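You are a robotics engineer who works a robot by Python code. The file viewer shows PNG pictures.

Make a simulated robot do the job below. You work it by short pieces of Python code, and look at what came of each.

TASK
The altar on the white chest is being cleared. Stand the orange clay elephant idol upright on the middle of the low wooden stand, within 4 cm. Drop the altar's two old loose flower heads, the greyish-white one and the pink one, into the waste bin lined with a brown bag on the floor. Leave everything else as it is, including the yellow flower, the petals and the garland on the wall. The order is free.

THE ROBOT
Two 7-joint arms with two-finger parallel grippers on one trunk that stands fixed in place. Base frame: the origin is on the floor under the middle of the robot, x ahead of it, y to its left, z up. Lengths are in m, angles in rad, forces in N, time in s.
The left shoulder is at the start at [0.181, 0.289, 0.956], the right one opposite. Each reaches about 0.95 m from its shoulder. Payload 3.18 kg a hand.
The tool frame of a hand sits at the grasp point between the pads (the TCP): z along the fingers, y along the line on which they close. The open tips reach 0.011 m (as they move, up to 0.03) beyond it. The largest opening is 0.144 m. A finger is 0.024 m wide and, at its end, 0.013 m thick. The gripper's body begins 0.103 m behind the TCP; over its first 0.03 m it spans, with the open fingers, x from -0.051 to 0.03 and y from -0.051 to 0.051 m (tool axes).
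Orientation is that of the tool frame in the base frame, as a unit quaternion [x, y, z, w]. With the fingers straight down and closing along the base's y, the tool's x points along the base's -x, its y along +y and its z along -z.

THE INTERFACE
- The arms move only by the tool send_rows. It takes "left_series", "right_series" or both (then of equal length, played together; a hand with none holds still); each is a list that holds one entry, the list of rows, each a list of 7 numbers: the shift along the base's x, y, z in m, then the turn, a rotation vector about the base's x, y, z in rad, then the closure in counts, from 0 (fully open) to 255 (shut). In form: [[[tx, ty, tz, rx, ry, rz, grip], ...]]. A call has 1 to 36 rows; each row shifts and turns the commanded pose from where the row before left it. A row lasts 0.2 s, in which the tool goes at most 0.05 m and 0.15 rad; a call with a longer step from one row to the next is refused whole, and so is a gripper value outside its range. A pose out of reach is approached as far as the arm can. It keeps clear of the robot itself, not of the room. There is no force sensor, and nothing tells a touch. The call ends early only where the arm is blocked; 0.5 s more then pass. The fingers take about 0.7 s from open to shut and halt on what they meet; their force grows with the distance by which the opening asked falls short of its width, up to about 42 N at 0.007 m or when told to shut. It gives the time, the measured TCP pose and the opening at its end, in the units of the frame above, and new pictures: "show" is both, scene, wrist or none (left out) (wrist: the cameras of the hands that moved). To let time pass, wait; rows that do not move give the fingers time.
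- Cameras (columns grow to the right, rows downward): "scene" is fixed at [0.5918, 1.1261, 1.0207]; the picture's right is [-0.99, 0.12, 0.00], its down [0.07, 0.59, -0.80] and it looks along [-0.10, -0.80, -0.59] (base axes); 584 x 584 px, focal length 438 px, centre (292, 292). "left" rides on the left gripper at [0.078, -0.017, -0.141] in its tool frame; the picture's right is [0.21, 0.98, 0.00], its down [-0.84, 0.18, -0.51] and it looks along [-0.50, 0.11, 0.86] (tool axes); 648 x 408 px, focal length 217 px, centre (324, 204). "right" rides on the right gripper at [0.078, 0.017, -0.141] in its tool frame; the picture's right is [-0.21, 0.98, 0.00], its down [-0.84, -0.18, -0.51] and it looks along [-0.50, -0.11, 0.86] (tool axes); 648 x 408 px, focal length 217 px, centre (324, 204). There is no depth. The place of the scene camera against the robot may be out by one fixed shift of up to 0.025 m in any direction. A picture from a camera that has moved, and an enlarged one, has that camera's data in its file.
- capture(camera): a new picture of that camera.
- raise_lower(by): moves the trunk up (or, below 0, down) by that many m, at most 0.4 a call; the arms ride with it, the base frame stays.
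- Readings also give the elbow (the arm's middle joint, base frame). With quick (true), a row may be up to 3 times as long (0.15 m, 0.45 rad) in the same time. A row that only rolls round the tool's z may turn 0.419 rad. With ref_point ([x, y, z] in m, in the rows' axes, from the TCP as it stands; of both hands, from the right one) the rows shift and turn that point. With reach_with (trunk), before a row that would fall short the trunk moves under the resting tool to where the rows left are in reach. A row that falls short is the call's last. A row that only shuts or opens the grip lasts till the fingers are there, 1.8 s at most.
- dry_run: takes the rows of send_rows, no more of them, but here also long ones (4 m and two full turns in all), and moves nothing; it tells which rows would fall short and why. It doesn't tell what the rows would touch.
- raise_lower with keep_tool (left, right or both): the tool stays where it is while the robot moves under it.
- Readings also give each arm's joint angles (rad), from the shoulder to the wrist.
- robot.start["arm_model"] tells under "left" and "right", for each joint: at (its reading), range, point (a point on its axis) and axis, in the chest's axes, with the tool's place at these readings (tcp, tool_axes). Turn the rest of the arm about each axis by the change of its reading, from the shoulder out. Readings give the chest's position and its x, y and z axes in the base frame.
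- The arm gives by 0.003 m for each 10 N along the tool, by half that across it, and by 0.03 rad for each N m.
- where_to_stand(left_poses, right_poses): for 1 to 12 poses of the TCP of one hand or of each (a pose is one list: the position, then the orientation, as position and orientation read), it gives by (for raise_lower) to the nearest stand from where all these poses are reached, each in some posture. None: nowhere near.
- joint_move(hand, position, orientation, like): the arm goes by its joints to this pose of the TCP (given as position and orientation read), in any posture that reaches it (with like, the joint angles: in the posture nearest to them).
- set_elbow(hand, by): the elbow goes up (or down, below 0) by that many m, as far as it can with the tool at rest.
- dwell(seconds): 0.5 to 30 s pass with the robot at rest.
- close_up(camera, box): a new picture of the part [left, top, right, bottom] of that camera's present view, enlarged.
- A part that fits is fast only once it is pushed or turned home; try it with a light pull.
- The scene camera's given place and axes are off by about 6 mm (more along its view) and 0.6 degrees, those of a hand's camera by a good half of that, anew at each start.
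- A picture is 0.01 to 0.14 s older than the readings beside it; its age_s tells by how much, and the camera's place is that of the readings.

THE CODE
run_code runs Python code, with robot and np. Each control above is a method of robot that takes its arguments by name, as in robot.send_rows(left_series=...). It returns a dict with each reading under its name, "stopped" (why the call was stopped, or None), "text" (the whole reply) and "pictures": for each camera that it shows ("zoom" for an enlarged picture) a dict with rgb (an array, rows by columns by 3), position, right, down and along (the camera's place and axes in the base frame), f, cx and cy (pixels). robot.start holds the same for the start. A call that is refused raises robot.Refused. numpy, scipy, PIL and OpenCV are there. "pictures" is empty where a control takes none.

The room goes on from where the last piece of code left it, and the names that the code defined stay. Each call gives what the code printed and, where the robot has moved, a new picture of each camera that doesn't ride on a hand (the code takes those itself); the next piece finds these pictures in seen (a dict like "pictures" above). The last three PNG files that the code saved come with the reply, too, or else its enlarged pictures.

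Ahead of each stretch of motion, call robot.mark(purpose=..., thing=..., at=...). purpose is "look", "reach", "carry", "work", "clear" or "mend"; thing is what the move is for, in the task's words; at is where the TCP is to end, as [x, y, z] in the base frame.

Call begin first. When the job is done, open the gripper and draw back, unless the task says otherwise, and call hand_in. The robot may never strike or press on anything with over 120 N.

Request:
begin()

```text
The code runs in /workdir/runs/start0.
time_s: 0.0
left_position: [0.4501, 0.5172, 0.8206]
left_orientation: [0.0, 1.0, 0.0, -0.002]
left_grip_width: 0.1439
left_joint angles: [1.037, 2.264, -0.417, 2.208, 2.531, -1.431, 0.679]
left_elbow: [0.1376, 0.5785, 1.175]
right_position: [0.7143, -0.4322, 0.8122]
right_orientation: [0.0, 1.0, 0.0, -0.002]
right_grip_width: 0.1435
right_joint angles: [2.372, 0.953, -1.417, 1.463, -2.365, 2.281, 2.833]
right_elbow: [0.4172, -0.5659, 0.9821]
trunk travel left (down, up): [-0.05, 0.319]
chest position: [0.166, -0.0, 0.9689]
chest axes: [[0.7622, 0.0, -0.6473], [0.0, 1.0, 0.0], [0.6473, 0.0, 0.7622]]
at 0 s; pictures: scene
```

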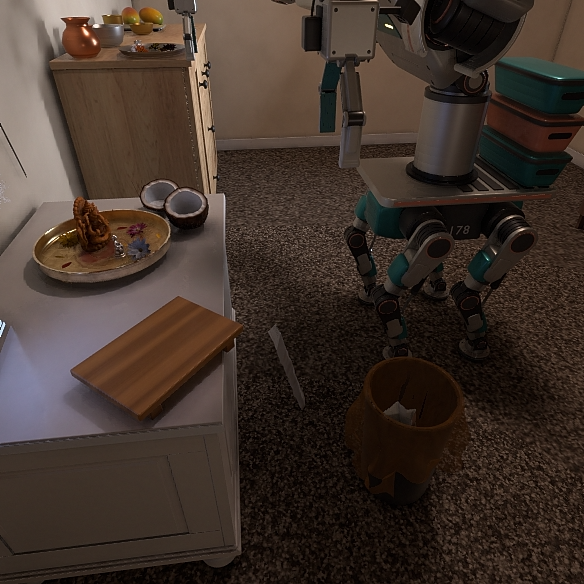

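```python
from PIL import Image
import json
print({k:(v if k not in('pictures',) else list(v.keys())) for k,v in robot.start.items()})
def save(p,name,scale=1):
    im=Image.fromarray(np.asarray(p['rgb']).astype(np.uint8))
    if scale!=1: im=im.resize((im.width*scale,im.height*scale),Image.LANCZOS)
    im.save(name)
def info(p): 
    return {k:(np.round(v,4).tolist() if k!='rgb' else np.asarray(v).shape) for k,v in p.items() if not isinstance(v,str)}
S0=robot.start['pictures']['scene']; print(info(S0))
z=robot.close_up(camera='scene',box=[25,160,205,300]); Z0=z['pictures']['zoom']; print(info(Z0)); save(Z0,'z0.png')
l=robot.capture(camera='left'); L0=l['pictures']['left']; save(L0,'l0.png',2); print(info(L0))
r=robot.capture(camera='right'); R0=r['pictures']['right']; save(R0,'r0.png',2); print(info(R0))
```

```text
{'stopped': None, 'text': 'time_s: 0.0\nleft_position: [0.4501, 0.5172, 0.8206]\nleft_orientation: [0.0, 1.0, 0.0, -0.002]\nleft_grip_width: 0.1439\nleft_joint angles: [1.037, 2.264, -0.417, 2.208, 2.531, -1.431, 0.679]\nleft_elbow: [0.1376, 0.5785, 1.175]\nright_position: [0.7143, -0.4322, 0.8122]\nright_orientation: [0.0, 1.0, 0.0, -0.002]\nright_grip_width: 0.1435\nright_joint angles: [2.372, 0.953, -1.417, 1.463, -2.365, 2.281, 2.833]\nright_elbow: [0.4172, -0.5659, 0.9821]\ntrunk travel left (down, up): [-0.05, 0.319]\nchest position: [0.166, -0.0, 0.9689]\nchest axes: [[0.7622, 0.0, -0.6473], [0.0, 1.0, 0.0], [0.6473, 0.0, 0.7622]]', 'time_s': 0.0, 'left_position': [0.4501, 0.5172, 0.8206], 'left_orientation': [0.0, 1.0, 0.0, -0.002], 'left_grip_width': 0.1439, 'left_joint angles': [1.037, 2.264, -0.417, 2.208, 2.531, -1.431, 0.679], 'left_elbow': [0.1376, 0.5785, 1.175], 'right_position': [0.7143, -0.4322, 0.8122], 'right_orientation': [0.0, 1.0, 0.0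, -0.002], 'right_grip_width': 0.1435, 'right_joint angles': [2.372, 0.953, -1.417, 1.463, -2.365, 2.281, 2.833], 'right_elbow': [0.4172, -0.5659, 0.9821], 'trunk travel left (down, up)': [-0.05, 0.319], 'chest position': [0.166, -0.0, 0.9689], 'chest axes': [[0.7622, 0.0, -0.6473], [0.0, 1.0, 0.0], [0.6473, 0.0, 0.7622]], 'pictures': ['scene', 'right', 'left'], 'arm_model': {'left': {'at': [1.03742, 2.26456, -0.41696, 2.20837, 2.53108, -1.43134, 0.67963], 'range': [[-1.15192, 2.96706], [-0.40143, 2.56563], [-2.56563, 2.56563], [0.03491, 2.51327], [-2.86234, 2.86234], [-2.86234, 2.86234], [-3.00197, 3.00197]], 'point': [[0.0198, 0.2157, -0.0001], [0.0198, 0.2886, -0.0001], [-0.0404, 0.3726, 0.0353], [-0.1578, 0.5766, 0.1378], [-0.0594, 0.5739, 0.1912], [0.15, 0.5169, 0.2626], [0.1856, 0.5169, 0.2206]], 'axis': [[0.0, -1.0, 0.0], [0.5082, 0.0, 0.8612], [0.5507, -0.7689, -0.3249], [0.3996, 0.5846, -0.7061], [-0.9167, 0.2496, -0.3121], [-0.7389, -0.6732, 0.0294], [-0.6465, -0.0001, 0.763]], 'slides': [False, False, False, False, False, False, False], 'tcp': [0.3123, 0.5169, 0.0711], 'tool_axes': [[-0.763, 0.0008, -0.6465], [0.0005, 1.0, 0.0006], [0.6465, 0.0001, -0.763]]}, 'right': {'at': [2.37173, 0.9526, -1.41668, 1.46328, -2.3651, 2.28097, 2.83319], 'range': [[-1.15192, 2.96706], [-0.40143, 2.56563], [-2.56563, 2.56563], [0.03491, 2.51327], [-2.86234, 2.86234], [-2.86234, 2.86234], [-3.00197, 3.00197]], 'point': [[0.0198, -0.2156, -0.0001], [0.0198, -0.2886, -0.0001], [0.0638, -0.3775, 0.0453], [0.1806, -0.5673, 0.1728], [0.2444, -0.5427, 0.2615], [0.3565, -0.4326, 0.4274], [0.392, -0.4326, 0.3853]], 'axis': [[0.0, -1.0, 0.0], [0.7182, 0.0, -0.6958], [0.4033, -0.8149, 0.4163], [-0.7968, -0.0889, 0.5977], [0.4907, 0.482, 0.7259], [0.5236, 0.825, -0.2127], [0.6445, 0.0001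, -0.7646]], 'slides': [False, False, False, False, False, False, False], 'tcp': [0.5183, -0.4325, 0.2355], 'tool_axes': [[-0.7646, 0.0005, -0.6445], [0.0003, 1.0, 0.0004], [0.6445, 0.0001, -0.7646]]}}}
{'position': [0.5918, 1.1261, 1.0207], 'right': [-0.9928, 0.1194, 0.0], 'down': [0.071, 0.5902, -0.8041], 'along': [-0.096, -0.7984, -0.5945], 'f': 437.5, 'cx': 292.0, 'cy': 292.0, 'age_s': 0.036, 'rgb': (584, 584, 3)}
{'position': [0.5918, 1.1261, 1.0207], 'right': [-0.9928, 0.1194, 0.0], 'down': [0.071, 0.5902, -0.8041], 'along': [-0.096, -0.7984, -0.5945], 'f': 1419.5, 'cx': 866.3, 'cy': 493.2, 'age_s': 0.036, 'rgb': (584, 584, 3)}
{'position': [0.3722, 0.5003, 0.9622], 'right': [-0.2073, 0.9783, 0.0011], 'down': [0.8434, 0.1781, 0.507], 'along': [0.4958, 0.106, -0.862], 'f': 217.1, 'cx': 324.0, 'cy': 204.0, 'age_s': 0.019, 'rgb': (408, 648, 3)}
{'position': [0.636, -0.4158, 0.9544], 'right': [0.2087, 0.978, -0.0017], 'down': [0.8442, -0.1792, 0.5051], 'along': [0.4937, -0.1068, -0.8631], 'f': 217.1, 'cx': 324.0, 'cy': 204.0, 'age_s': 0.042, 'rgb': (408, 648, 3)}
at 0 s; pictures: z0.png, l0.png, r0.png
```

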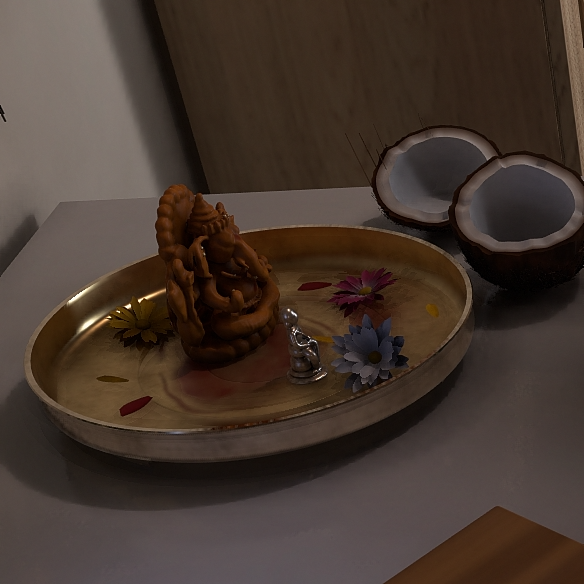

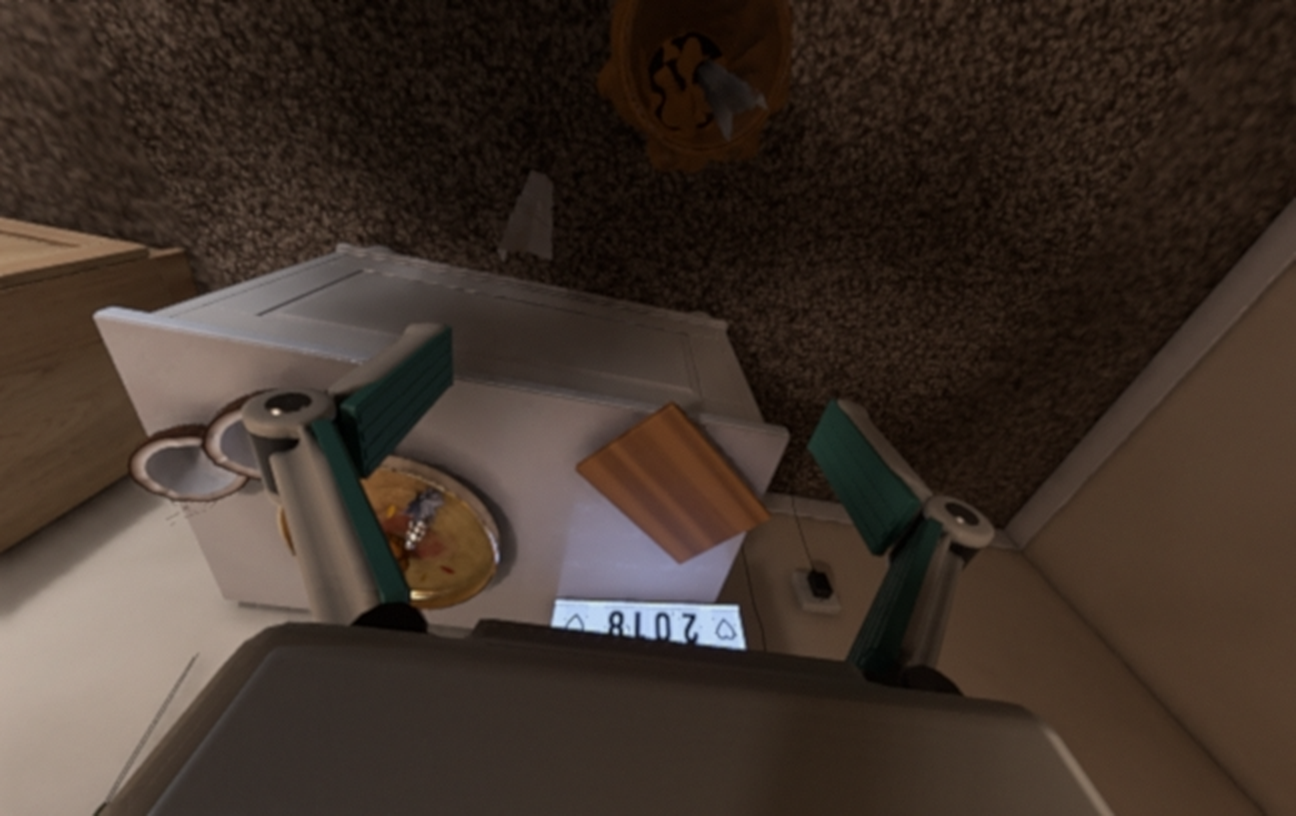

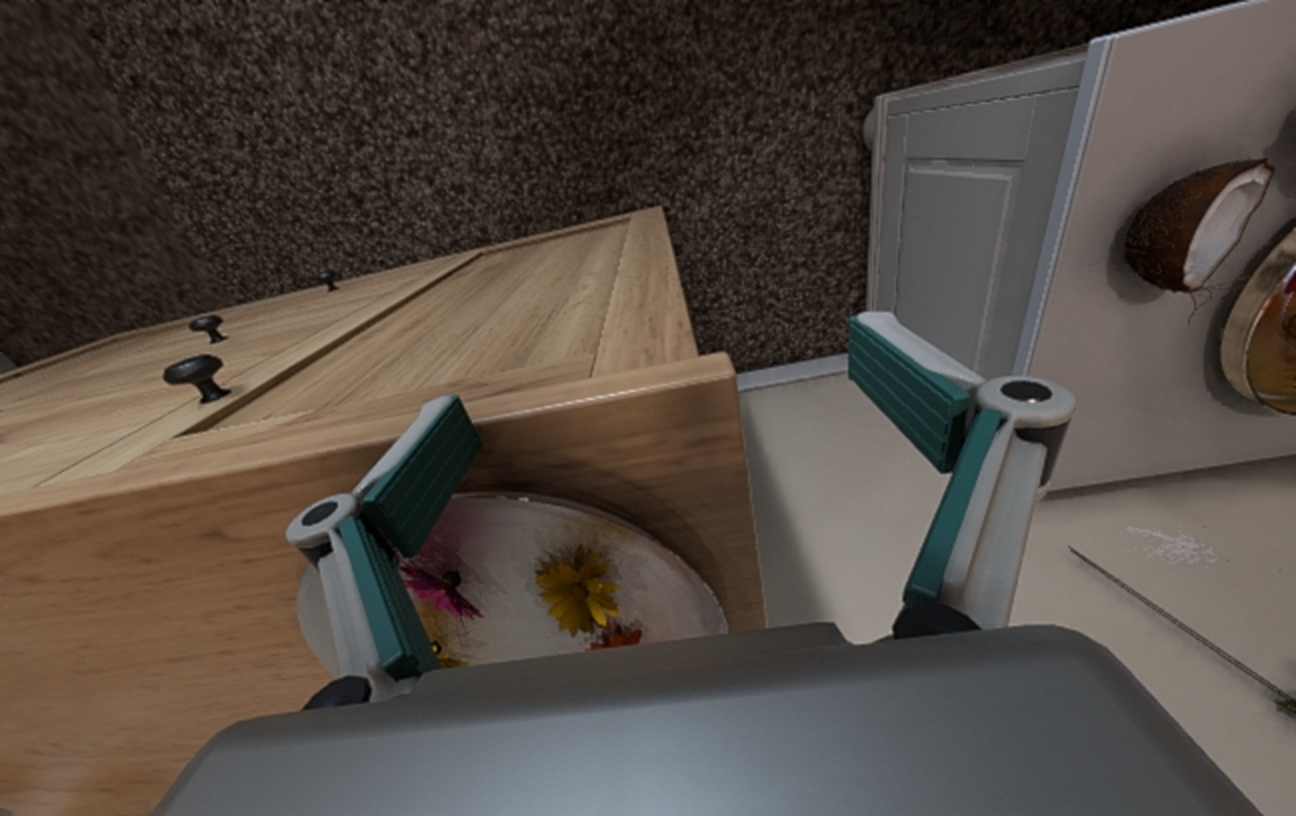

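```python
def zoom(cam,box,name):
    p=robot.close_up(camera=cam,box=box)['pictures']['zoom']; save(p,name); return p
Z1=zoom('scene',[60,260,260,460],'z1.png')
Z2=zoom('left',[270,180,400,310],'z2.png')
Z3=zoom('left',[160,210,270,320],'z3.png')
for p in (Z1,Z2,Z3): print(info(p))
```

```text
{'position': [0.5918, 1.1261, 1.0207], 'right': [-0.9928, 0.1194, 0.0], 'down': [0.071, 0.5902, -0.8041], 'along': [-0.096, -0.7984, -0.5945], 'f': 1277.6, 'cx': 677.4, 'cy': 93.4, 'age_s': 0.036, 'rgb': (584, 584, 3)}
{'position': [0.3722, 0.5003, 0.9622], 'right': [-0.2073, 0.9783, 0.0011], 'down': [0.8434, 0.1781, 0.507], 'along': [0.4958, 0.106, -0.862], 'f': 681.2, 'cx': 289.5, 'cy': 75.3, 'age_s': 0.019, 'rgb': (408, 648, 3)}
{'position': [0.3722, 0.5003, 0.9622], 'right': [-0.2073, 0.9783, 0.0011], 'down': [0.8434, 0.1781, 0.507], 'along': [0.4958, 0.106, -0.862], 'f': 805.1, 'cx': 728.3, 'cy': -22.3, 'age_s': 0.019, 'rgb': (408, 648, 3)}
at 0 s; pictures: z1.png, z2.png, z3.png
```

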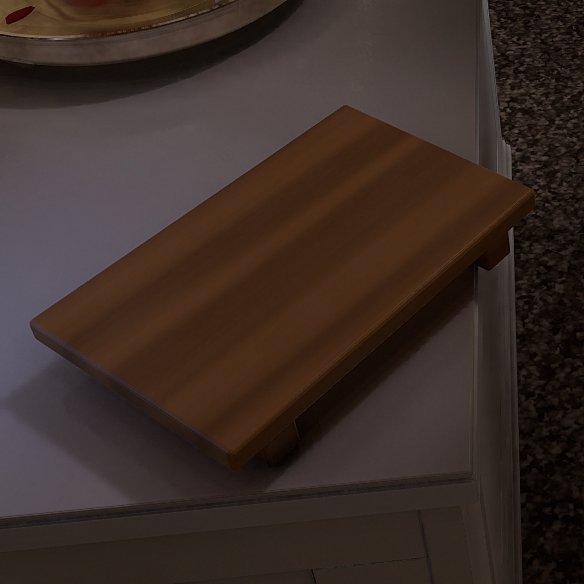

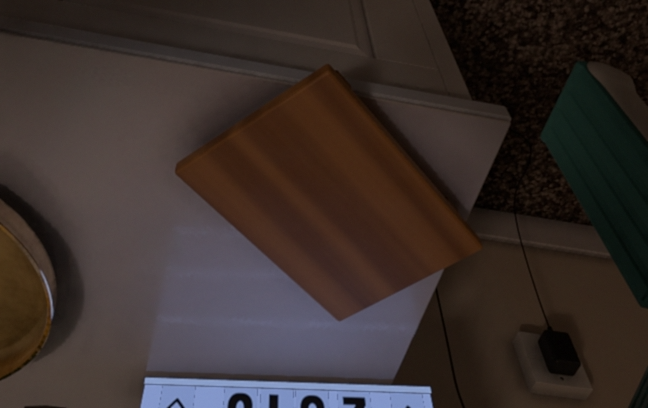

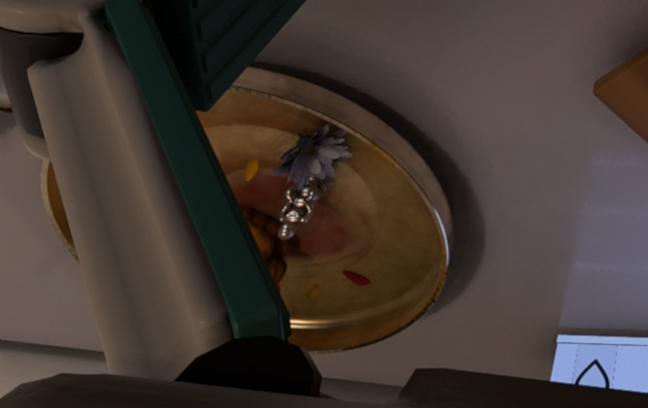

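```python
def ray(p,u,v):
    d=np.array(p['along'])+np.array(p['right'])*(u-p['cx'])/p['f']+np.array(p['down'])*(v-p['cy'])/p['f']
    return np.array(p['position'],float),d/np.linalg.norm(d)
def tri(*obs):
    A=np.zeros((3,3));b=np.zeros(3);rs=[]
    for p,u,v in obs:
        o,d=ray(p,u,v);M=np.eye(3)-np.outer(d,d);A+=M;b+=M@o;rs.append((o,M))
    x=np.linalg.solve(A,b)
    return x,[np.round(M@(x-o),4) for o,M in rs]
def onz(p,u,v,z):
    o,d=ray(p,u,v);return o+d*(z-o[2])/d[2]
def proj(p,x):
    d=np.array(x)-np.array(p['position']);a=d@np.array(p['along'])
    return np.array([p['cx']+p['f']*(d@np.array(p['right']))/a,p['cy']+p['f']*(d@np.array(p['down']))/a])
np.set_printoptions(precision=4,suppress=True)
for n,a,b in [('c1',(346,105),(176,169)),('c2',(535,191),(329,66)),('c3',(230,455),(482,247)),('c4',(30,322),(339,321)),('chestcorner',(472,476),(511,118))]:
    print(n,*tri((Z1,*a),(Z2,*b)))
for n,a,b in [('red petal',(136,406),(356,277)),('yel petal',(112,379),(313,292)),('silver head',(290,316),(286,231)),('grey',(374,357),(316,152)),('yelpetal2',(322,339),(251,170))]:
    print(n,*tri((Z0,*a),(Z3,*b)))
print('chest far corner', *tri((S0,225,194),(L0,96/2,316/2),(R0,1110/2,40/2)))
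print('chest far corner', *tri((L0,96/2,316/2),(R0,1110/2,40/2)))
```

```text
c1 [0.7159 0.482  0.5469] [array([-0.0029,  0.0012, -0.0025]), array([ 0.0029, -0.0012,  0.0025])]
c2 [0.6026 0.5758 0.5469] [array([-0.0037,  0.0014, -0.0017]), array([ 0.0037, -0.0014,  0.0017])]
c3 [0.7443 0.7417 0.5476] [array([-0.0032,  0.0013, -0.0021]), array([ 0.0032, -0.0013,  0.0021])]
c4 [0.8566 0.6474 0.5479] [array([-0.0025,  0.0011, -0.0025]), array([ 0.0025, -0.0011,  0.0025])]
chestcorner [0.6395 0.7369 0.5099] [array([-0.0041,  0.0015, -0.0016]), array([ 0.0041, -0.0015,  0.0016])]
red petal [0.961  0.3178 0.5267] [array([-0.0013,  0.0006, -0.002 ]), array([ 0.0013, -0.0006,  0.002 ])]
yel petal [0.9855 0.2836 0.5276] [array([-0.0012,  0.0006, -0.0019]), array([ 0.0012, -0.0006,  0.0019])]
silver head [0.8619 0.2902 0.5706] [array([-0.0008,  0.0004, -0.0012]), array([ 0.0008, -0.0004,  0.0012])]
grey [0.8132 0.2999 0.5419] [array([-0.0013,  0.0006, -0.0016]), array([ 0.0013, -0.0006,  0.0016])]
yelpetal2 [0.8593 0.2442 0.5256] [array([-0.0017,  0.0008, -0.0023]), array([ 0.0017, -0.0008,  0.0023])]
chest far corner [ 0.6394 -0.0435  0.5114] [array([-0.0018, -0.0006,  0.0012]), array([-0.0015,  0.0004, -0.0014]), array([0.0033, 0.0002, 0.0002])]
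chest far corner [ 0.6384 -0.0438  0.5128] [array([-0.0023, -0.0007, -0.0006]), array([0.0023, 0.0007, 0.0006])]
at 0 s; pictures: none, as the robot has not moved
```

```python
Z4=zoom('scene',[55,185,155,285],'z4.png')
Z5=zoom('scene',[335,345,485,515],'z5.png')
Z6=zoom('scene',[100,205,170,275],'z6.png')
```

```text
at 0 s; pictures: z4.png, z5.png, z6.png
```

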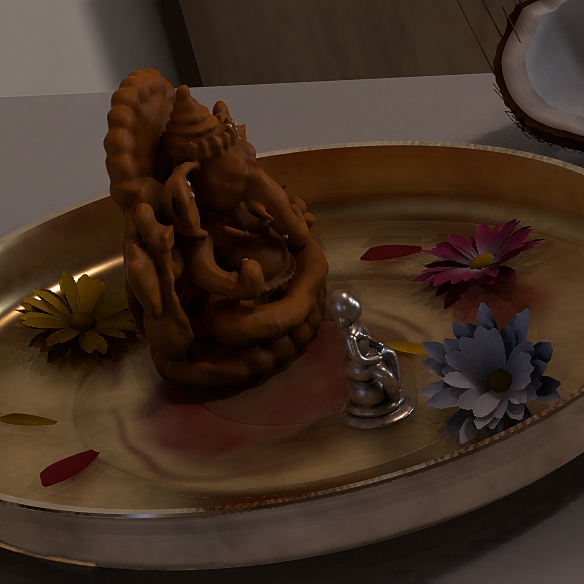

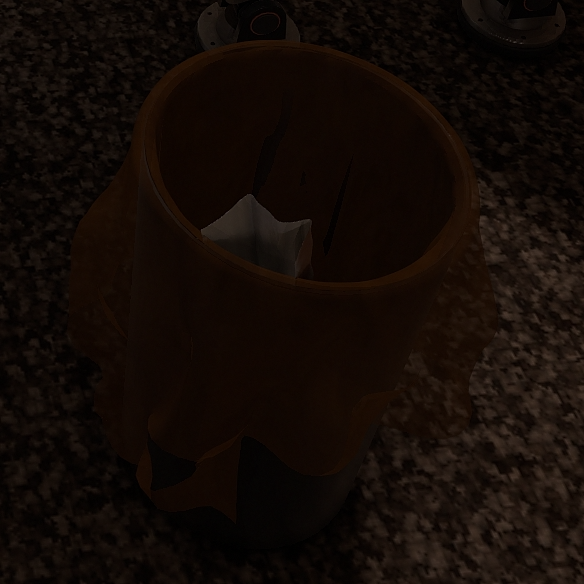

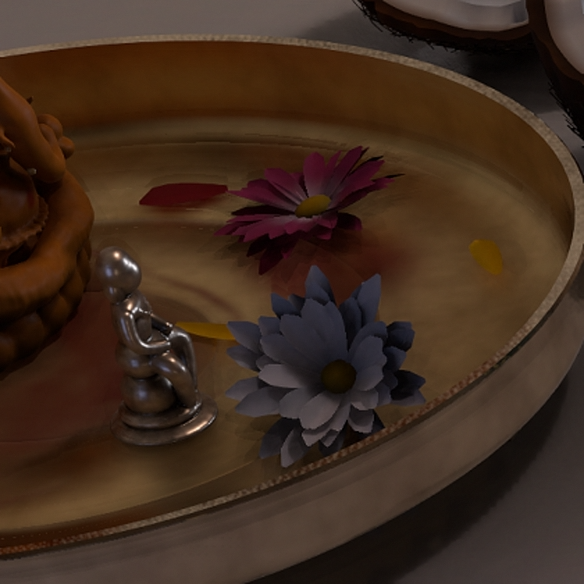

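```python
zp=0.526
print('grey',onz(Z6,338,376,0.542)); print('pink',onz(Z6,313,206,0.538)); print('silver base',onz(Z6,165,420,zp))
print('yellow',onz(Z4,82,322,0.538))
for uv in [(160,375),(200,392),(250,390),(300,355),(322,320)]: print('idol base',onz(Z4,*uv,zp))
for y in (0.19,0.21,0.23):
    for uv in [(183,87),(145,70)]:
        o,d=ray(Z4,*uv); print(y,uv,o+d*(y-o[1])/d[1])
# plate rim
rim=[(26,365),(60,305),(150,257),(250,230),(340,226),(420,240),(465,275),(472,305),(440,355),(350,403),(230,428),(130,430),(60,411)]
for z in (0.545,0.55,0.555):
    P=np.array([onz(Z0,*uv,z) for uv in rim])
    A=np.c_[2*P[:,:2],np.ones(len(P))];s=np.linalg.lstsq(A,(P[:,:2]**2).sum(1),rcond=None)[0]
    R=np.sqrt(s[2]+s[0]**2+s[1]**2);print(z,s[:2],R,np.std(np.linalg.norm(P[:,:2]-s[:2],axis=1)))
rimb=[(135,140),(170,70),(270,42),(380,70),(460,140),(478,200),(440,265),(340,292),(240,272),(160,215)]
for z in (0.24,0.27,0.30,0.33):
    P=np.array([onz(Z5,*uv,z) for uv in rimb])
    A=np.c_[2*P[:,:2],np.ones(len(P))];s=np.linalg.lstsq(A,(P[:,:2]**2).sum(1),rcond=None)[0]
    R=np.sqrt(s[2]+s[0]**2+s[1]**2);print('bin',z,s[:2],R,np.std(np.linalg.norm(P[:,:2]-s[:2],axis=1)))
    print('   left', [np.round(proj(L0,[s[0]+R*np.cos(a),s[1]+R*np.sin(a),z])*2) for a in (0.2,1.77,-1.37)])
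Z7=zoom('left',[280,0,420,100],'z7.png')
a=np.asarray(Z7['rgb']).astype(float); Image.fromarray(np.clip(255*(a/255)**0.55*1.2,0,255).astype(np.uint8)).save('z7.png')
```

```text
grey [0.8147 0.2969 0.542 ]
pink [0.8376 0.1963 0.538 ]
silver base [0.8629 0.2863 0.526 ]
yellow [0.98   0.2276 0.538 ]
idol base [0.9492 0.2502 0.526 ]
idol base [0.9312 0.2647 0.526 ]
idol base [0.9131 0.2655 0.526 ]
idol base [0.9002 0.2413 0.526 ]
idol base [0.8976 0.2147 0.526 ]
0.19 (183, 87) [0.932 0.19  0.614]
0.19 (145, 70) [0.9436 0.19   0.6215]
0.21 (183, 87) [0.9248 0.21   0.6227]
0.21 (145, 70) [0.9361 0.21   0.63  ]
0.23 (183, 87) [0.9175 0.23   0.6314]
0.23 (145, 70) [0.9286 0.23   0.6385]
0.545 [0.9    0.2388] 0.14127111943914114 0.0015156150784256786
0.55 [0.8967 0.2481] 0.13978624326257014 0.001499684711824602
0.555 [0.8935 0.2574] 0.13830136708599342 0.0014837543452235458
bin 0.24 [0.2355 0.49  ] 0.10991862071248124 0.0019078680546056694
   left [array([660., 131.]), array([748.,  30.]), array([575.,  28.])]
bin 0.27 [0.2492 0.5145] 0.10569477208769135 0.0018345543084314893
   left [array([676., 143.]), array([764.,  44.]), array([594.,  42.])]
bin 0.3 [0.2629 0.5389] 0.10147092346289992 0.0017612405622573423
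   left [array([693., 155.]), array([782.,  58.]), array([613.,  56.])]
bin 0.33 [0.2765 0.5633] 0.09724707483810774 0.0016879268160832042
   left [array([711., 168.]), array([801.,  73.]), array([634.,  71.])]
at 0 s; pictures: z7.png
```

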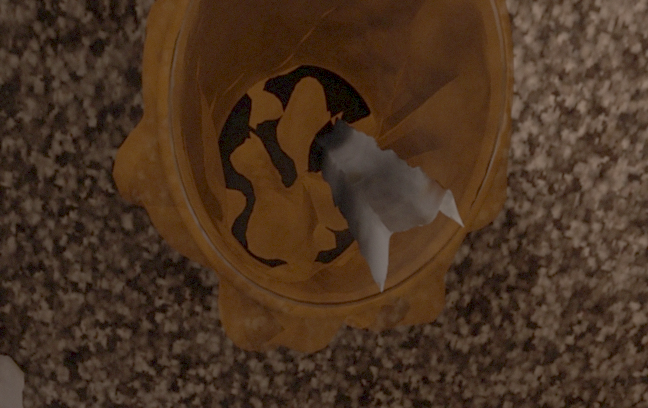

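```python
from scipy.spatial.transform import Rotation as Rot
Rd=Rot.from_quat([0,1,0,0])
def ori(tilt=0,yaw=0,roll=0):
    # tilt: fingers lean toward +x (deg), then yaw about base z; roll about tool z
    return Rot.from_euler('z',yaw,degrees=True)*Rot.from_euler('y',-tilt,degrees=True)*Rd*Rot.from_euler('z',roll,degrees=True)
print(ori(30).as_matrix())
def pose(p,R): return list(map(float,p))+list(map(float,R.as_quat()))
for name,p in [('idol',(0.925,0.225,0.57)),('idol up',(0.92,0.225,0.68)),('grey',(0.815,0.297,0.54)),('pink',(0.838,0.196,0.54)),('stand',(0.73,0.612,0.595)),('bin',(0.263,0.53,0.35))]:
    for t in (0,10,20,30,40):
        r=robot.where_to_stand(left_poses=[pose(p,ori(t))])
        print(name,t,r['text'].replace('\n',' | ')[:200])
print(tri((Z5,250,195),(Z7,382,291)),tri((Z5,311,221),(Z7,464,226)))
Z8=zoom('scene',[0,0,250,250],'z8.png')
```

```text
[[-0.866  0.     0.5  ]
 [ 0.     1.     0.   ]
 [-0.5    0.    -0.866]]
idol 0 by: None
idol 10 by: None
idol 20 by: None
idol 30 by: 0.0
idol 40 by: 0.0
idol up 0 by: None
idol up 10 by: None
idol up 20 by: 0.0
idol up 30 by: 0.0
idol up 40 by: 0.0
grey 0 by: 0.0
grey 10 by: 0.0
grey 20 by: 0.0
grey 30 by: 0.0
grey 40 by: 0.0
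pink 0 by: None
pink 10 by: 0.0
pink 20 by: 0.0
pink 30 by: 0.0
pink 40 by: 0.0
stand 0 by: 0.0
stand 10 by: 0.0
stand 20 by: 0.0
stand 30 by: 0.0
stand 40 by: 0.0
bin 0 by: 0.0
bin 10 by: 0.0
bin 20 by: 0.0
bin 30 by: 0.0
bin 40 by: 0.0
(array([0.3323, 0.5976, 0.3471]), [array([ 0.0093, -0.0035, -0.001 ]), array([-0.0093,  0.0035,  0.001 ])]) (array([0.3009, 0.629 , 0.357 ]), [array([ 0.0016, -0.0005, -0.0003]), array([-0.0016,  0.0005,  0.0003])])
at 0 s; pictures: scene, z8.png
```

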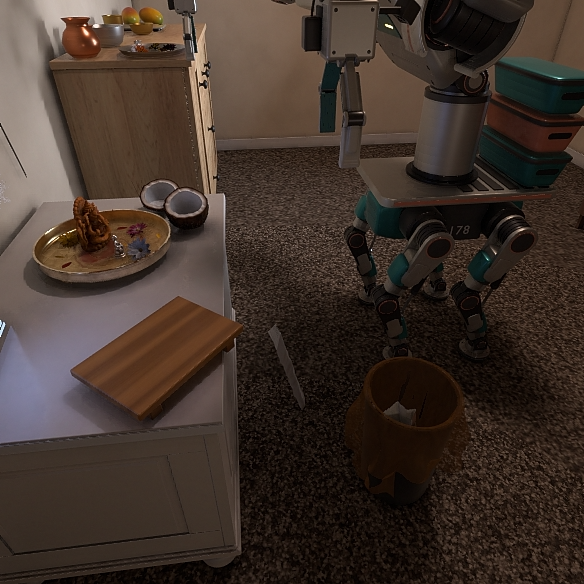

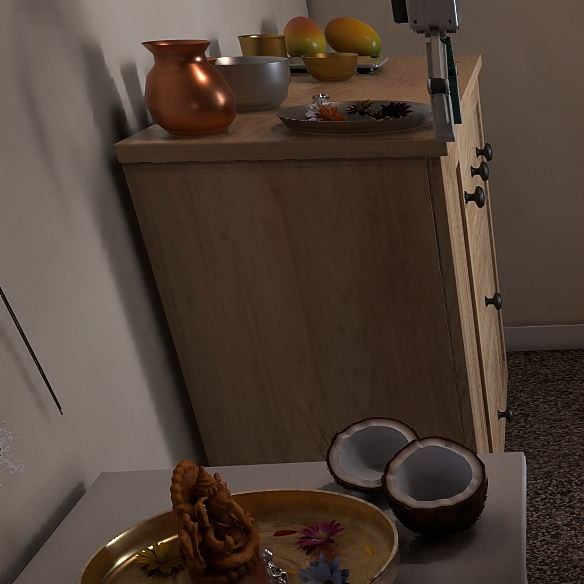

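```python
from scipy.spatial.transform import Slerp
from scipy.interpolate import CubicSpline, PchipInterpolator
state={'p':np.array(robot.start['left_position']),'R':Rot.from_quat(robot.start['left_orientation']),'g':0.0}
def plan(wps,vmax=0.04,wmax=0.11,p0=None,R0=None,g0=None,ease=True,nmin=2):
    # wps: list of (pos, Rot, grip); smooth path through them
    p0=state['p'] if p0 is None else np.array(p0);R0=state['R'] if R0 is None else R0;g0=state['g'] if g0 is None else g0
    P=np.array([p0]+[np.array(w[0],float) for w in wps]);Rs=[R0]+[w[1] for w in wps];G=np.array([g0]+[w[2] for w in wps],float)
    seg=[max(np.linalg.norm(P[i+1]-P[i])/vmax,(Rs[i+1]*Rs[i].inv()).magnitude()/wmax,1e-3) for i in range(len(wps))]
    s=np.r_[0,np.cumsum(seg)]
    f=PchipInterpolator(s,P) if len(s)>2 else (lambda t: P[0]+(P[1]-P[0])*t/s[-1])
    sl=Slerp(s,Rot.concatenate(Rs))
    n=max(nmin,int(np.ceil(s[-1]))+(2 if ease else 0))
    while True:
        w=np.ones(n)
        if ease and n>=4: w[0]=w[-1]=0.35; w[1]=w[-2]=0.75
        t=np.clip(np.r_[0,np.cumsum(w)]/w.sum()*s[-1],0,s[-1])
        pp=np.array([f(x) for x in t]);RR=sl(t);gg=np.interp(t,s,G)
        rows=[list(map(float,pp[i+1]-pp[i]))+list(map(float,(RR[i+1]*RR[i].inv()).as_rotvec()))+[float(round(gg[i+1]))] for i in range(n)]
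        a=np.array(rows)
        if np.linalg.norm(a[:,:3],axis=1).max()<0.049 and np.linalg.norm(a[:,3:6],axis=1).max()<0.147: return rows
        n+=1
def upd(r):
    state['p']=np.array(r['left_position']);state['R']=Rot.from_quat(r['left_orientation'])
def go(rows,show=None):
    kw={'show':show} if show else {}
    r=robot.send_rows(left_series=[rows],**kw);upd(r);state['g']=rows[-1][6];print(r['text']);return r
def dry(rows): print(len(rows),robot.dry_run(left_series=[rows])['text'])
print('cabinet corner',tri((R0,728/2,353/2),(Z8,455,143)))
Rg=ori(35)
rows=plan([((0.825,0.235,0.70),Rg,0)])
dry(rows)
dry(plan([((0.825,0.235,0.70),Rg,0),((0.925,0.225,0.565),Rg,0),((0.92,0.225,0.66),Rg,0)],vmax=0.045))
```

```text
cabinet corner (array([ 0.7095, -0.399 ,  0.7923]), [array([-0.0007, -0.    , -0.0003]), array([0.0007, 0.    , 0.0003])])
15 every row is in reach
22 every row is in reach
at 0 s; pictures: scene
```

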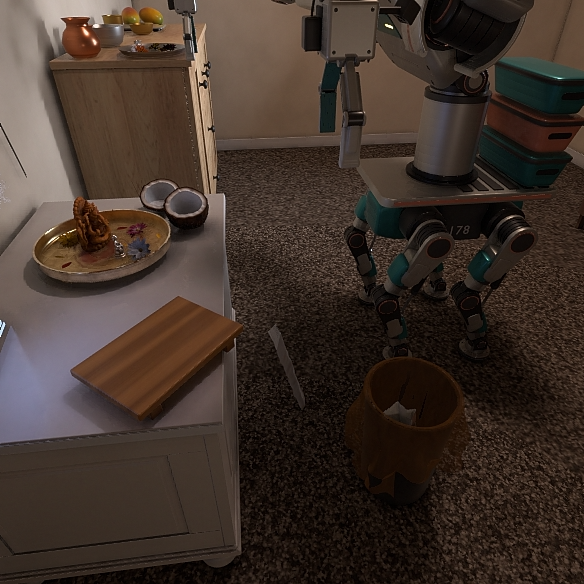

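```python
robot.mark(purpose='reach',thing='orange clay elephant idol',at=[0.925,0.225,0.575])
r=go(rows)
L1=robot.capture(camera='left')['pictures']['left'];save(L1,'l1.png',2);print(info(L1))
print(proj(L1,(0.925,0.225,0.575)))
```

```text
time_s: 3.6
left_position: [0.8261, 0.2342, 0.7017]
left_orientation: [0.0, 0.954, 0.0, 0.299]
left_grip_width: 0.1439
left_joint angles: [-0.611, 2.506, 1.073, 1.717, 1.408, -1.115, 1.611]
left_elbow: [0.4828, 0.4813, 1.0243]
right_position: [0.7131, -0.4329, 0.8139]
right_orientation: [0.0, 1.0, 0.0, -0.003]
right_grip_width: 0.1435
right_joint angles: [2.365, 0.951, -1.412, 1.461, -2.37, 2.285, 2.829]
right_elbow: [0.4172, -0.5659, 0.9821]
left joints allow a turn about the tool's z of: [4.538, -1.396]
trunk travel left (down, up): [-0.05, 0.319]
chest position: [0.1654, -0.0003, 0.9695]
chest axes: [[0.7643, 0.0, -0.6448], [0.0, 1.0, 0.0], [0.6448, 0.0, 0.7643]]
{'position': [0.6794, 0.2184, 0.7729], 'right': [-0.1723, 0.9779, -0.1184], 'down': [0.4022, 0.1796, 0.8978], 'along': [0.8992, 0.1071, -0.4242], 'f': 217.1, 'cx': 324.0, 'cy': 204.0, 'age_s': 0.034, 'rgb': (408, 648, 3)}
[315.1658 148.777 ]
at 4 s; pictures: scene, l1.png
```

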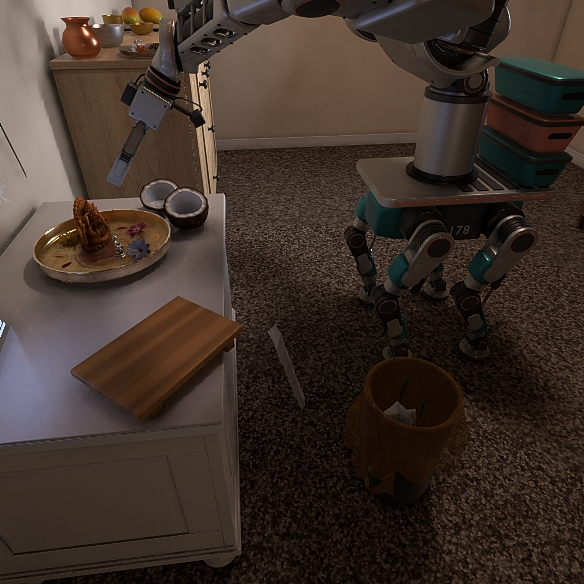

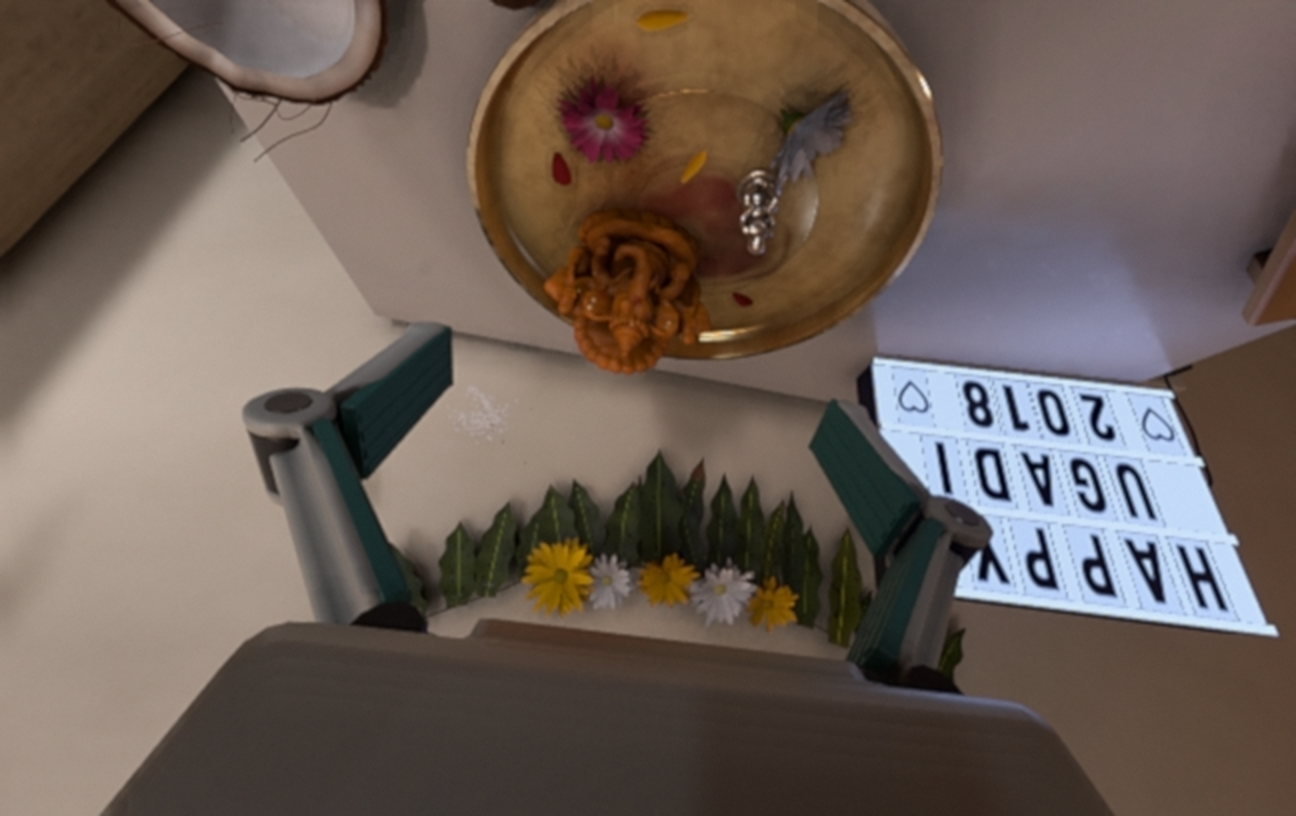

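```python
def bright(p,name,g=0.7,k=1.1,scale=2):
    a=np.asarray(p['rgb']).astype(float); im=Image.fromarray(np.clip(255*(a/255)**g*k,0,255).astype(np.uint8))
    im.resize((im.width*scale,im.height*scale),Image.LANCZOS).save(name)
A1=zoom('left',[240,95,390,190],'a1.png');bright(A1,'a1.png')
A2=zoom('left',[350,30,470,135],'a2.png');bright(A2,'a2.png')
A3=zoom('left',[255,0,375,100],'a3.png');bright(A3,'a3.png')
for p in (A1,A2,A3): print(info(p))
```

```text
{'position': [0.6794, 0.2184, 0.7729], 'right': [-0.1723, 0.9779, -0.1184], 'down': [0.4022, 0.1796, 0.8978], 'along': [0.8992, 0.1071, -0.4242], 'f': 932.2, 'cx': 362.7, 'cy': 468.1, 'age_s': 0.034, 'rgb': (408, 648, 3)}
{'position': [0.6794, 0.2184, 0.7729], 'right': [-0.1723, 0.9779, -0.1184], 'down': [0.4022, 0.1796, 0.8978], 'along': [0.8992, 0.1071, -0.4242], 'f': 843.4, 'cx': -10.2, 'cy': 676.1, 'age_s': 0.034, 'rgb': (408, 648, 3)}
{'position': [0.6794, 0.2184, 0.7729], 'right': [-0.1723, 0.9779, -0.1184], 'down': [0.4022, 0.1796, 0.8978], 'along': [0.8992, 0.1071, -0.4242], 'f': 885.6, 'cx': 360.7, 'cy': 832.3, 'age_s': 0.034, 'rgb': (408, 648, 3)}
at 4 s; pictures: a1.png, a2.png, a3.png
```

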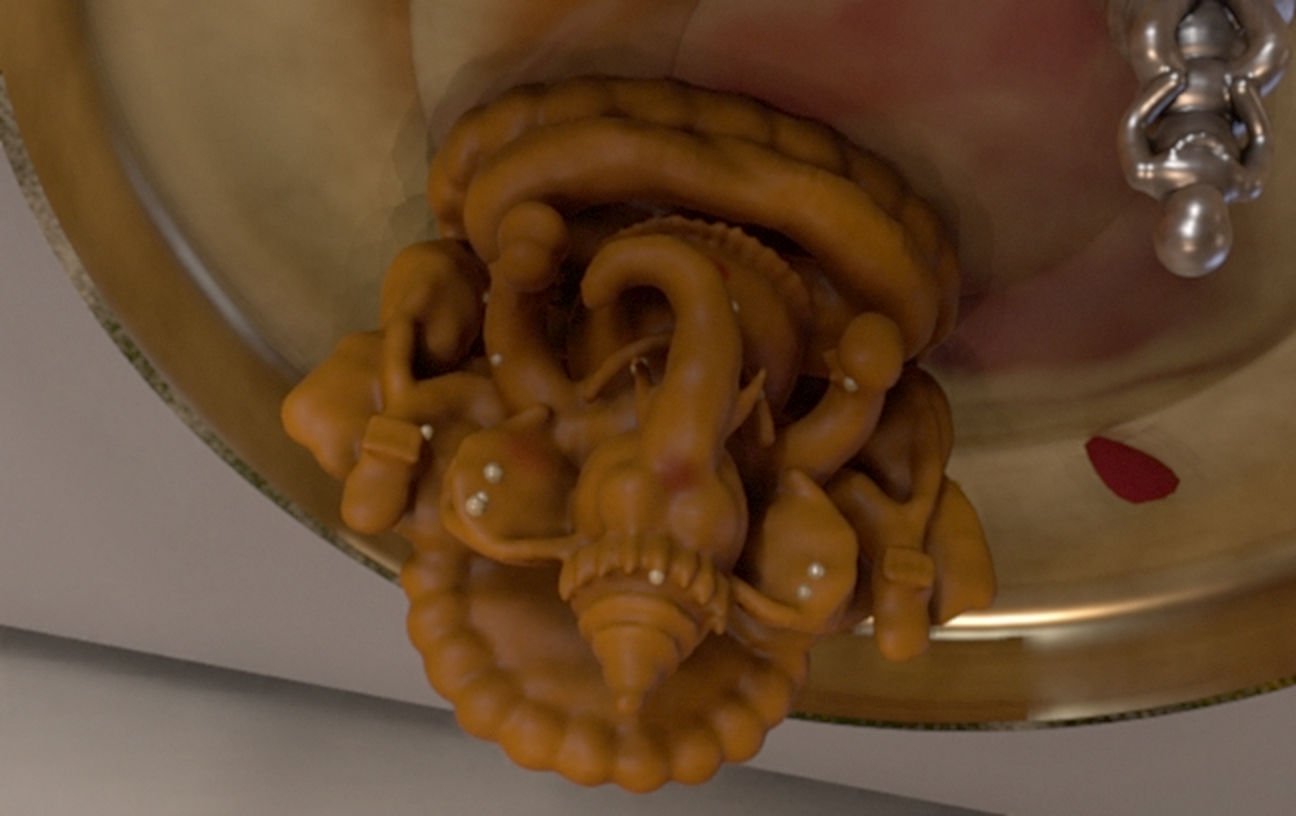

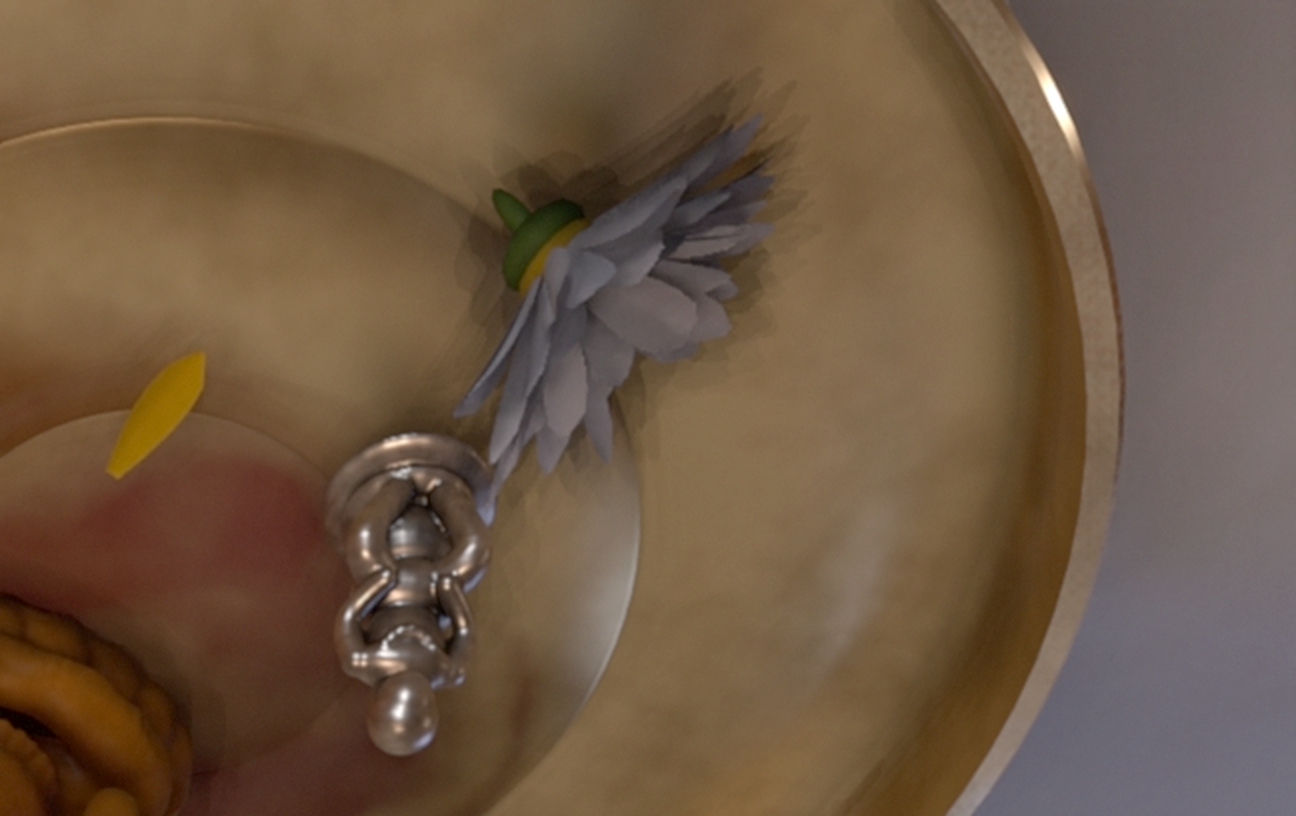

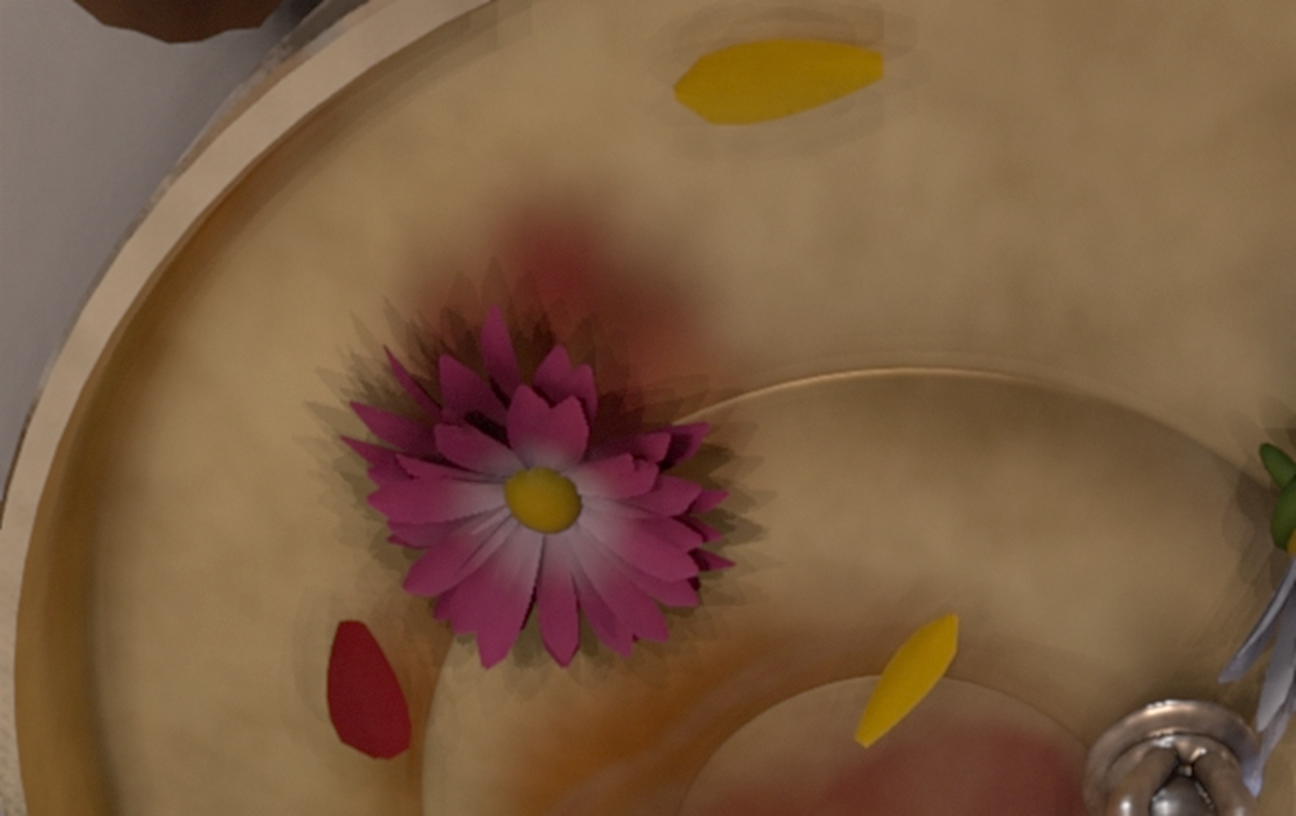

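```python
from scipy.optimize import least_squares
for p in (S0,Z0,Z1,Z4,Z5,Z6,Z8): p['cam']='s'
for p in (L0,Z2,Z3,Z7,L1,A1,A2,A3): p['cam']='l'
R0['cam']='r'
OBS={
'c1':[(Z1,346,105),(Z2,176,169)],'c2':[(Z1,535,191),(Z2,329,66)],'c3':[(Z1,230,455),(Z2,482,247)],'c4':[(Z1,30,322),(Z2,339,321)],
'cc':[(Z1,472,476),(Z2,511,118)],
'cf':[(Z8,523,453),(L0,48,158),(R0,555,20)],
'cab':[(R0,364,176.5),(Z8,455,143)],
'silver':[(A2,201,357),(Z6,120,270),(Z3,286,231)],
'red1':[(A1,566.5,235),(Z4,69,468),(Z3,356,277)],
'pink':[(A3,271,249.5),(Z6,313,206)],
'red2':[(A3,184,345),(Z6,183,194)],
'yel3':[(A3,389,40),(Z6,487,257)],
'yel2':[(A3,454,340),(Z3,251,170)],
'crown':[(A1,314,351),(Z4,183,89)],
'hand':[(A1,435,175),(Z4,251,272)],
'weapon':[(A1,451,320),(Z4,144,212)],
}
def corr(p,c):
    q=dict(p);k=p['cam'];x=c[k]
    M=np.array([p['right'],p['down'],p['along']]).T
    q['position']=np.array(p['position'])+M@x[:3]
    M2=M@Rot.from_rotvec(x[3:]).as_matrix()
    q['right'],q['down'],q['along']=M2.T
    return q
def BA():
    names=list(OBS);X0=np.array([tri(*OBS[n])[0] for n in names])
    def res(v):
        c={'s':v[:6],'l':v[6:12],'r':v[12:18]};X=v[18:].reshape(-1,3);r=[]
        for n,x in zip(names,X):
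            for p,u,w in OBS[n]:
                sig=max(0.5,p['f']/ (437.5 if p['cam']=='s' else 217.1)*0.35)
                r+=list((proj(corr(p,c),x)-[u,w])/sig)
        r+=list(v[:3]/0.013)+list(v[3:6]/0.007)+list(v[6:9]/0.0025)+list(v[9:12]/0.005)+list(v[12:15]/0.0025)+list(v[15:18]/0.005)
        return np.array(r)
    s=least_squares(res,np.r_[np.zeros(18),X0.ravel()],loss='soft_l1')
    v=s.x;c={'s':v[:6],'l':v[6:12],'r':v[12:18]}
    return c,dict(zip(names,v[18:].reshape(-1,3))),s
C,X,s=BA();print(C,s.cost)
for n in X: print(n,X[n],[np.round(proj(corr(p,C),X[n])-[u,w],1) for p,u,w in OBS[n]])
```

```text
{'s': array([ 0.0075,  0.0059, -0.0062,  0.0055,  0.0003, -0.0093]), 'l': array([-0.0007,  0.0005,  0.    ,  0.0014,  0.0022,  0.0003]), 'r': array([ 0.0004,  0.0001,  0.0008, -0.003 , -0.0005,  0.0057])} 6.904380237051078
c1 [0.7126 0.4834 0.5461] [array([0.6, 0.5]), array([-0.5,  1.5])]
c2 [0.5987 0.5772 0.5461] [array([0.4, 0.2]), array([-0.3,  0.7])]
c3 [0.741  0.7442 0.5441] [array([-0.3, -0.2]), array([ 0.4, -0.8])]
c4 [0.8545 0.6493 0.544 ] [array([-0.1, -0.1]), array([ 0.1, -0.3])]
cc [0.6354 0.7393 0.5074] [array([-0.1, -0. ]), array([ 0.1, -0.2])]
cf [ 0.6402 -0.0428  0.5117] [array([-0.1, -0.3]), array([ 0.1, -0.4]), array([0.1, 0.1])]
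cab [ 0.7096 -0.3992  0.7958] [array([-0. , -0.1]), array([-0.3, -0.1])]
silver [0.8601 0.2913 0.569 ] [array([ 0.3, -0.6]), array([-3.5, -1.6]), array([-0.1, -0.2])]
red1 [0.9591 0.3199 0.5245] [array([-0.2, -0.5]), array([ 0. , -0.4]), array([0.6, 0.7])]
pink [0.8356 0.1919 0.5326] [array([ 0. , -0.1]), array([-0.4, -0.2])]
red2 [0.877  0.1665 0.525 ] [array([-0.1,  0.3]), array([0.9, 0.6])]
yel3 [0.7866 0.2137 0.5258] [array([ 0. , -0.1]), array([-0.8, -0.2])]
yel2 [0.8531 0.2475 0.5257] [array([0.1, 0.2]), array([-0.1, -0.6])]
crown [0.9171 0.2276 0.6259] [array([-0.,  0.]), array([0., 0.])]
hand [0.9011 0.2552 0.5644] [array([-0.3,  1.1]), array([2.1, 1.6])]
weapon [0.9268 0.27   0.5984] [array([-0. ,  0.1]), array([0.2, 0.2])]
at 4 s; pictures: none, as the robot has not moved
```

```python
a1=corr(A1,C);z4=corr(Z4,C);a2=corr(A2,C);z6=corr(Z6,C);a3=corr(A3,C)
print('hand2',onz(a1,265,118,0.5644),'weap2',onz(a1,186,254,0.5984))
for z in (0.57,0.58,0.59):
    print(z,'side',onz(a1,142,205,z),onz(a1,497,295,z))
print('tri side +y', tri((a1,495,292),(z4,133,248)))
for z in (0.53,):
  for uv in [(215,95),(230,60),(260,42),(310,38),(370,48),(420,70),(460,100),(479,140),(470,170)]: print('base',uv,onz(a1,*uv,z))
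for uv in [(152,360),(160,378),(200,392),(250,390),(300,355),(322,320)]: print('base s',onz(z4,*uv,0.526))
print('halo', tri((a1,320,385),(z4,145,80)))
print('halo side +y', tri((a1,397,335),(z4,125,180)))
print('knees', onz(a1,235,105,0.55),onz(a1,468,160,0.55))
print('lower weapon', tri((a1,460,200),(z4,175,340)))
Z9=zoom('scene',[62,192,124,254],'z9.png');bright(Z9,'z9.png',0.6,1.2,2)
```

```text
hand2 [0.8928 0.2008 0.5644] weap2 [0.9205 0.184  0.5984]
0.57 side [0.9376 0.1637 0.57  ] [0.9462 0.2901 0.57  ]
0.58 side [0.9249 0.1664 0.58  ] [0.9331 0.2865 0.58  ]
0.59 side [0.9123 0.169  0.59  ] [0.92  0.283 0.59 ]
tri side +y (array([0.927, 0.283, 0.588]), [array([ 0.0022, -0.0005,  0.0027]), array([-0.0022,  0.0005, -0.0027])])
base (215, 95) [0.9225 0.1804 0.53  ]
base (230, 60) [0.9063 0.1848 0.53  ]
base (260, 42) [0.8965 0.1939 0.53  ]
base (310, 38) [0.8907 0.2093 0.53  ]
base (370, 48) [0.8892 0.2282 0.53  ]
base (420, 70) [0.8931 0.2453 0.53  ]
base (460, 100) [0.9012 0.2608 0.53  ]
base (479, 140) [0.9162 0.2718 0.53  ]
base (470, 170) [0.9309 0.2728 0.53  ]
base s [0.9492 0.2475 0.526 ]
base s [0.9427 0.2615 0.526 ]
base s [0.9253 0.2735 0.526 ]
base s [0.9072 0.2739 0.526 ]
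base s [0.8947 0.2492 0.526 ]
base s [0.8922 0.2224 0.526 ]
halo (array([0.9276, 0.2314, 0.6313]), [array([ 0.0002, -0.0001,  0.0003]), array([-0.0002,  0.0001, -0.0003])])
halo side +y (array([0.9358, 0.2542, 0.603 ]), [array([ 0.0004, -0.0001,  0.0006]), array([-0.0004,  0.0001, -0.0006])])
knees [0.9048 0.1899 0.55  ] [0.9061 0.2664 0.55  ]
lower weapon (array([0.9297, 0.2698, 0.5461]), [array([ 0.0002, -0.    ,  0.0002]), array([-0.0002,  0.    , -0.0002])])
at 4 s; pictures: z9.png
```

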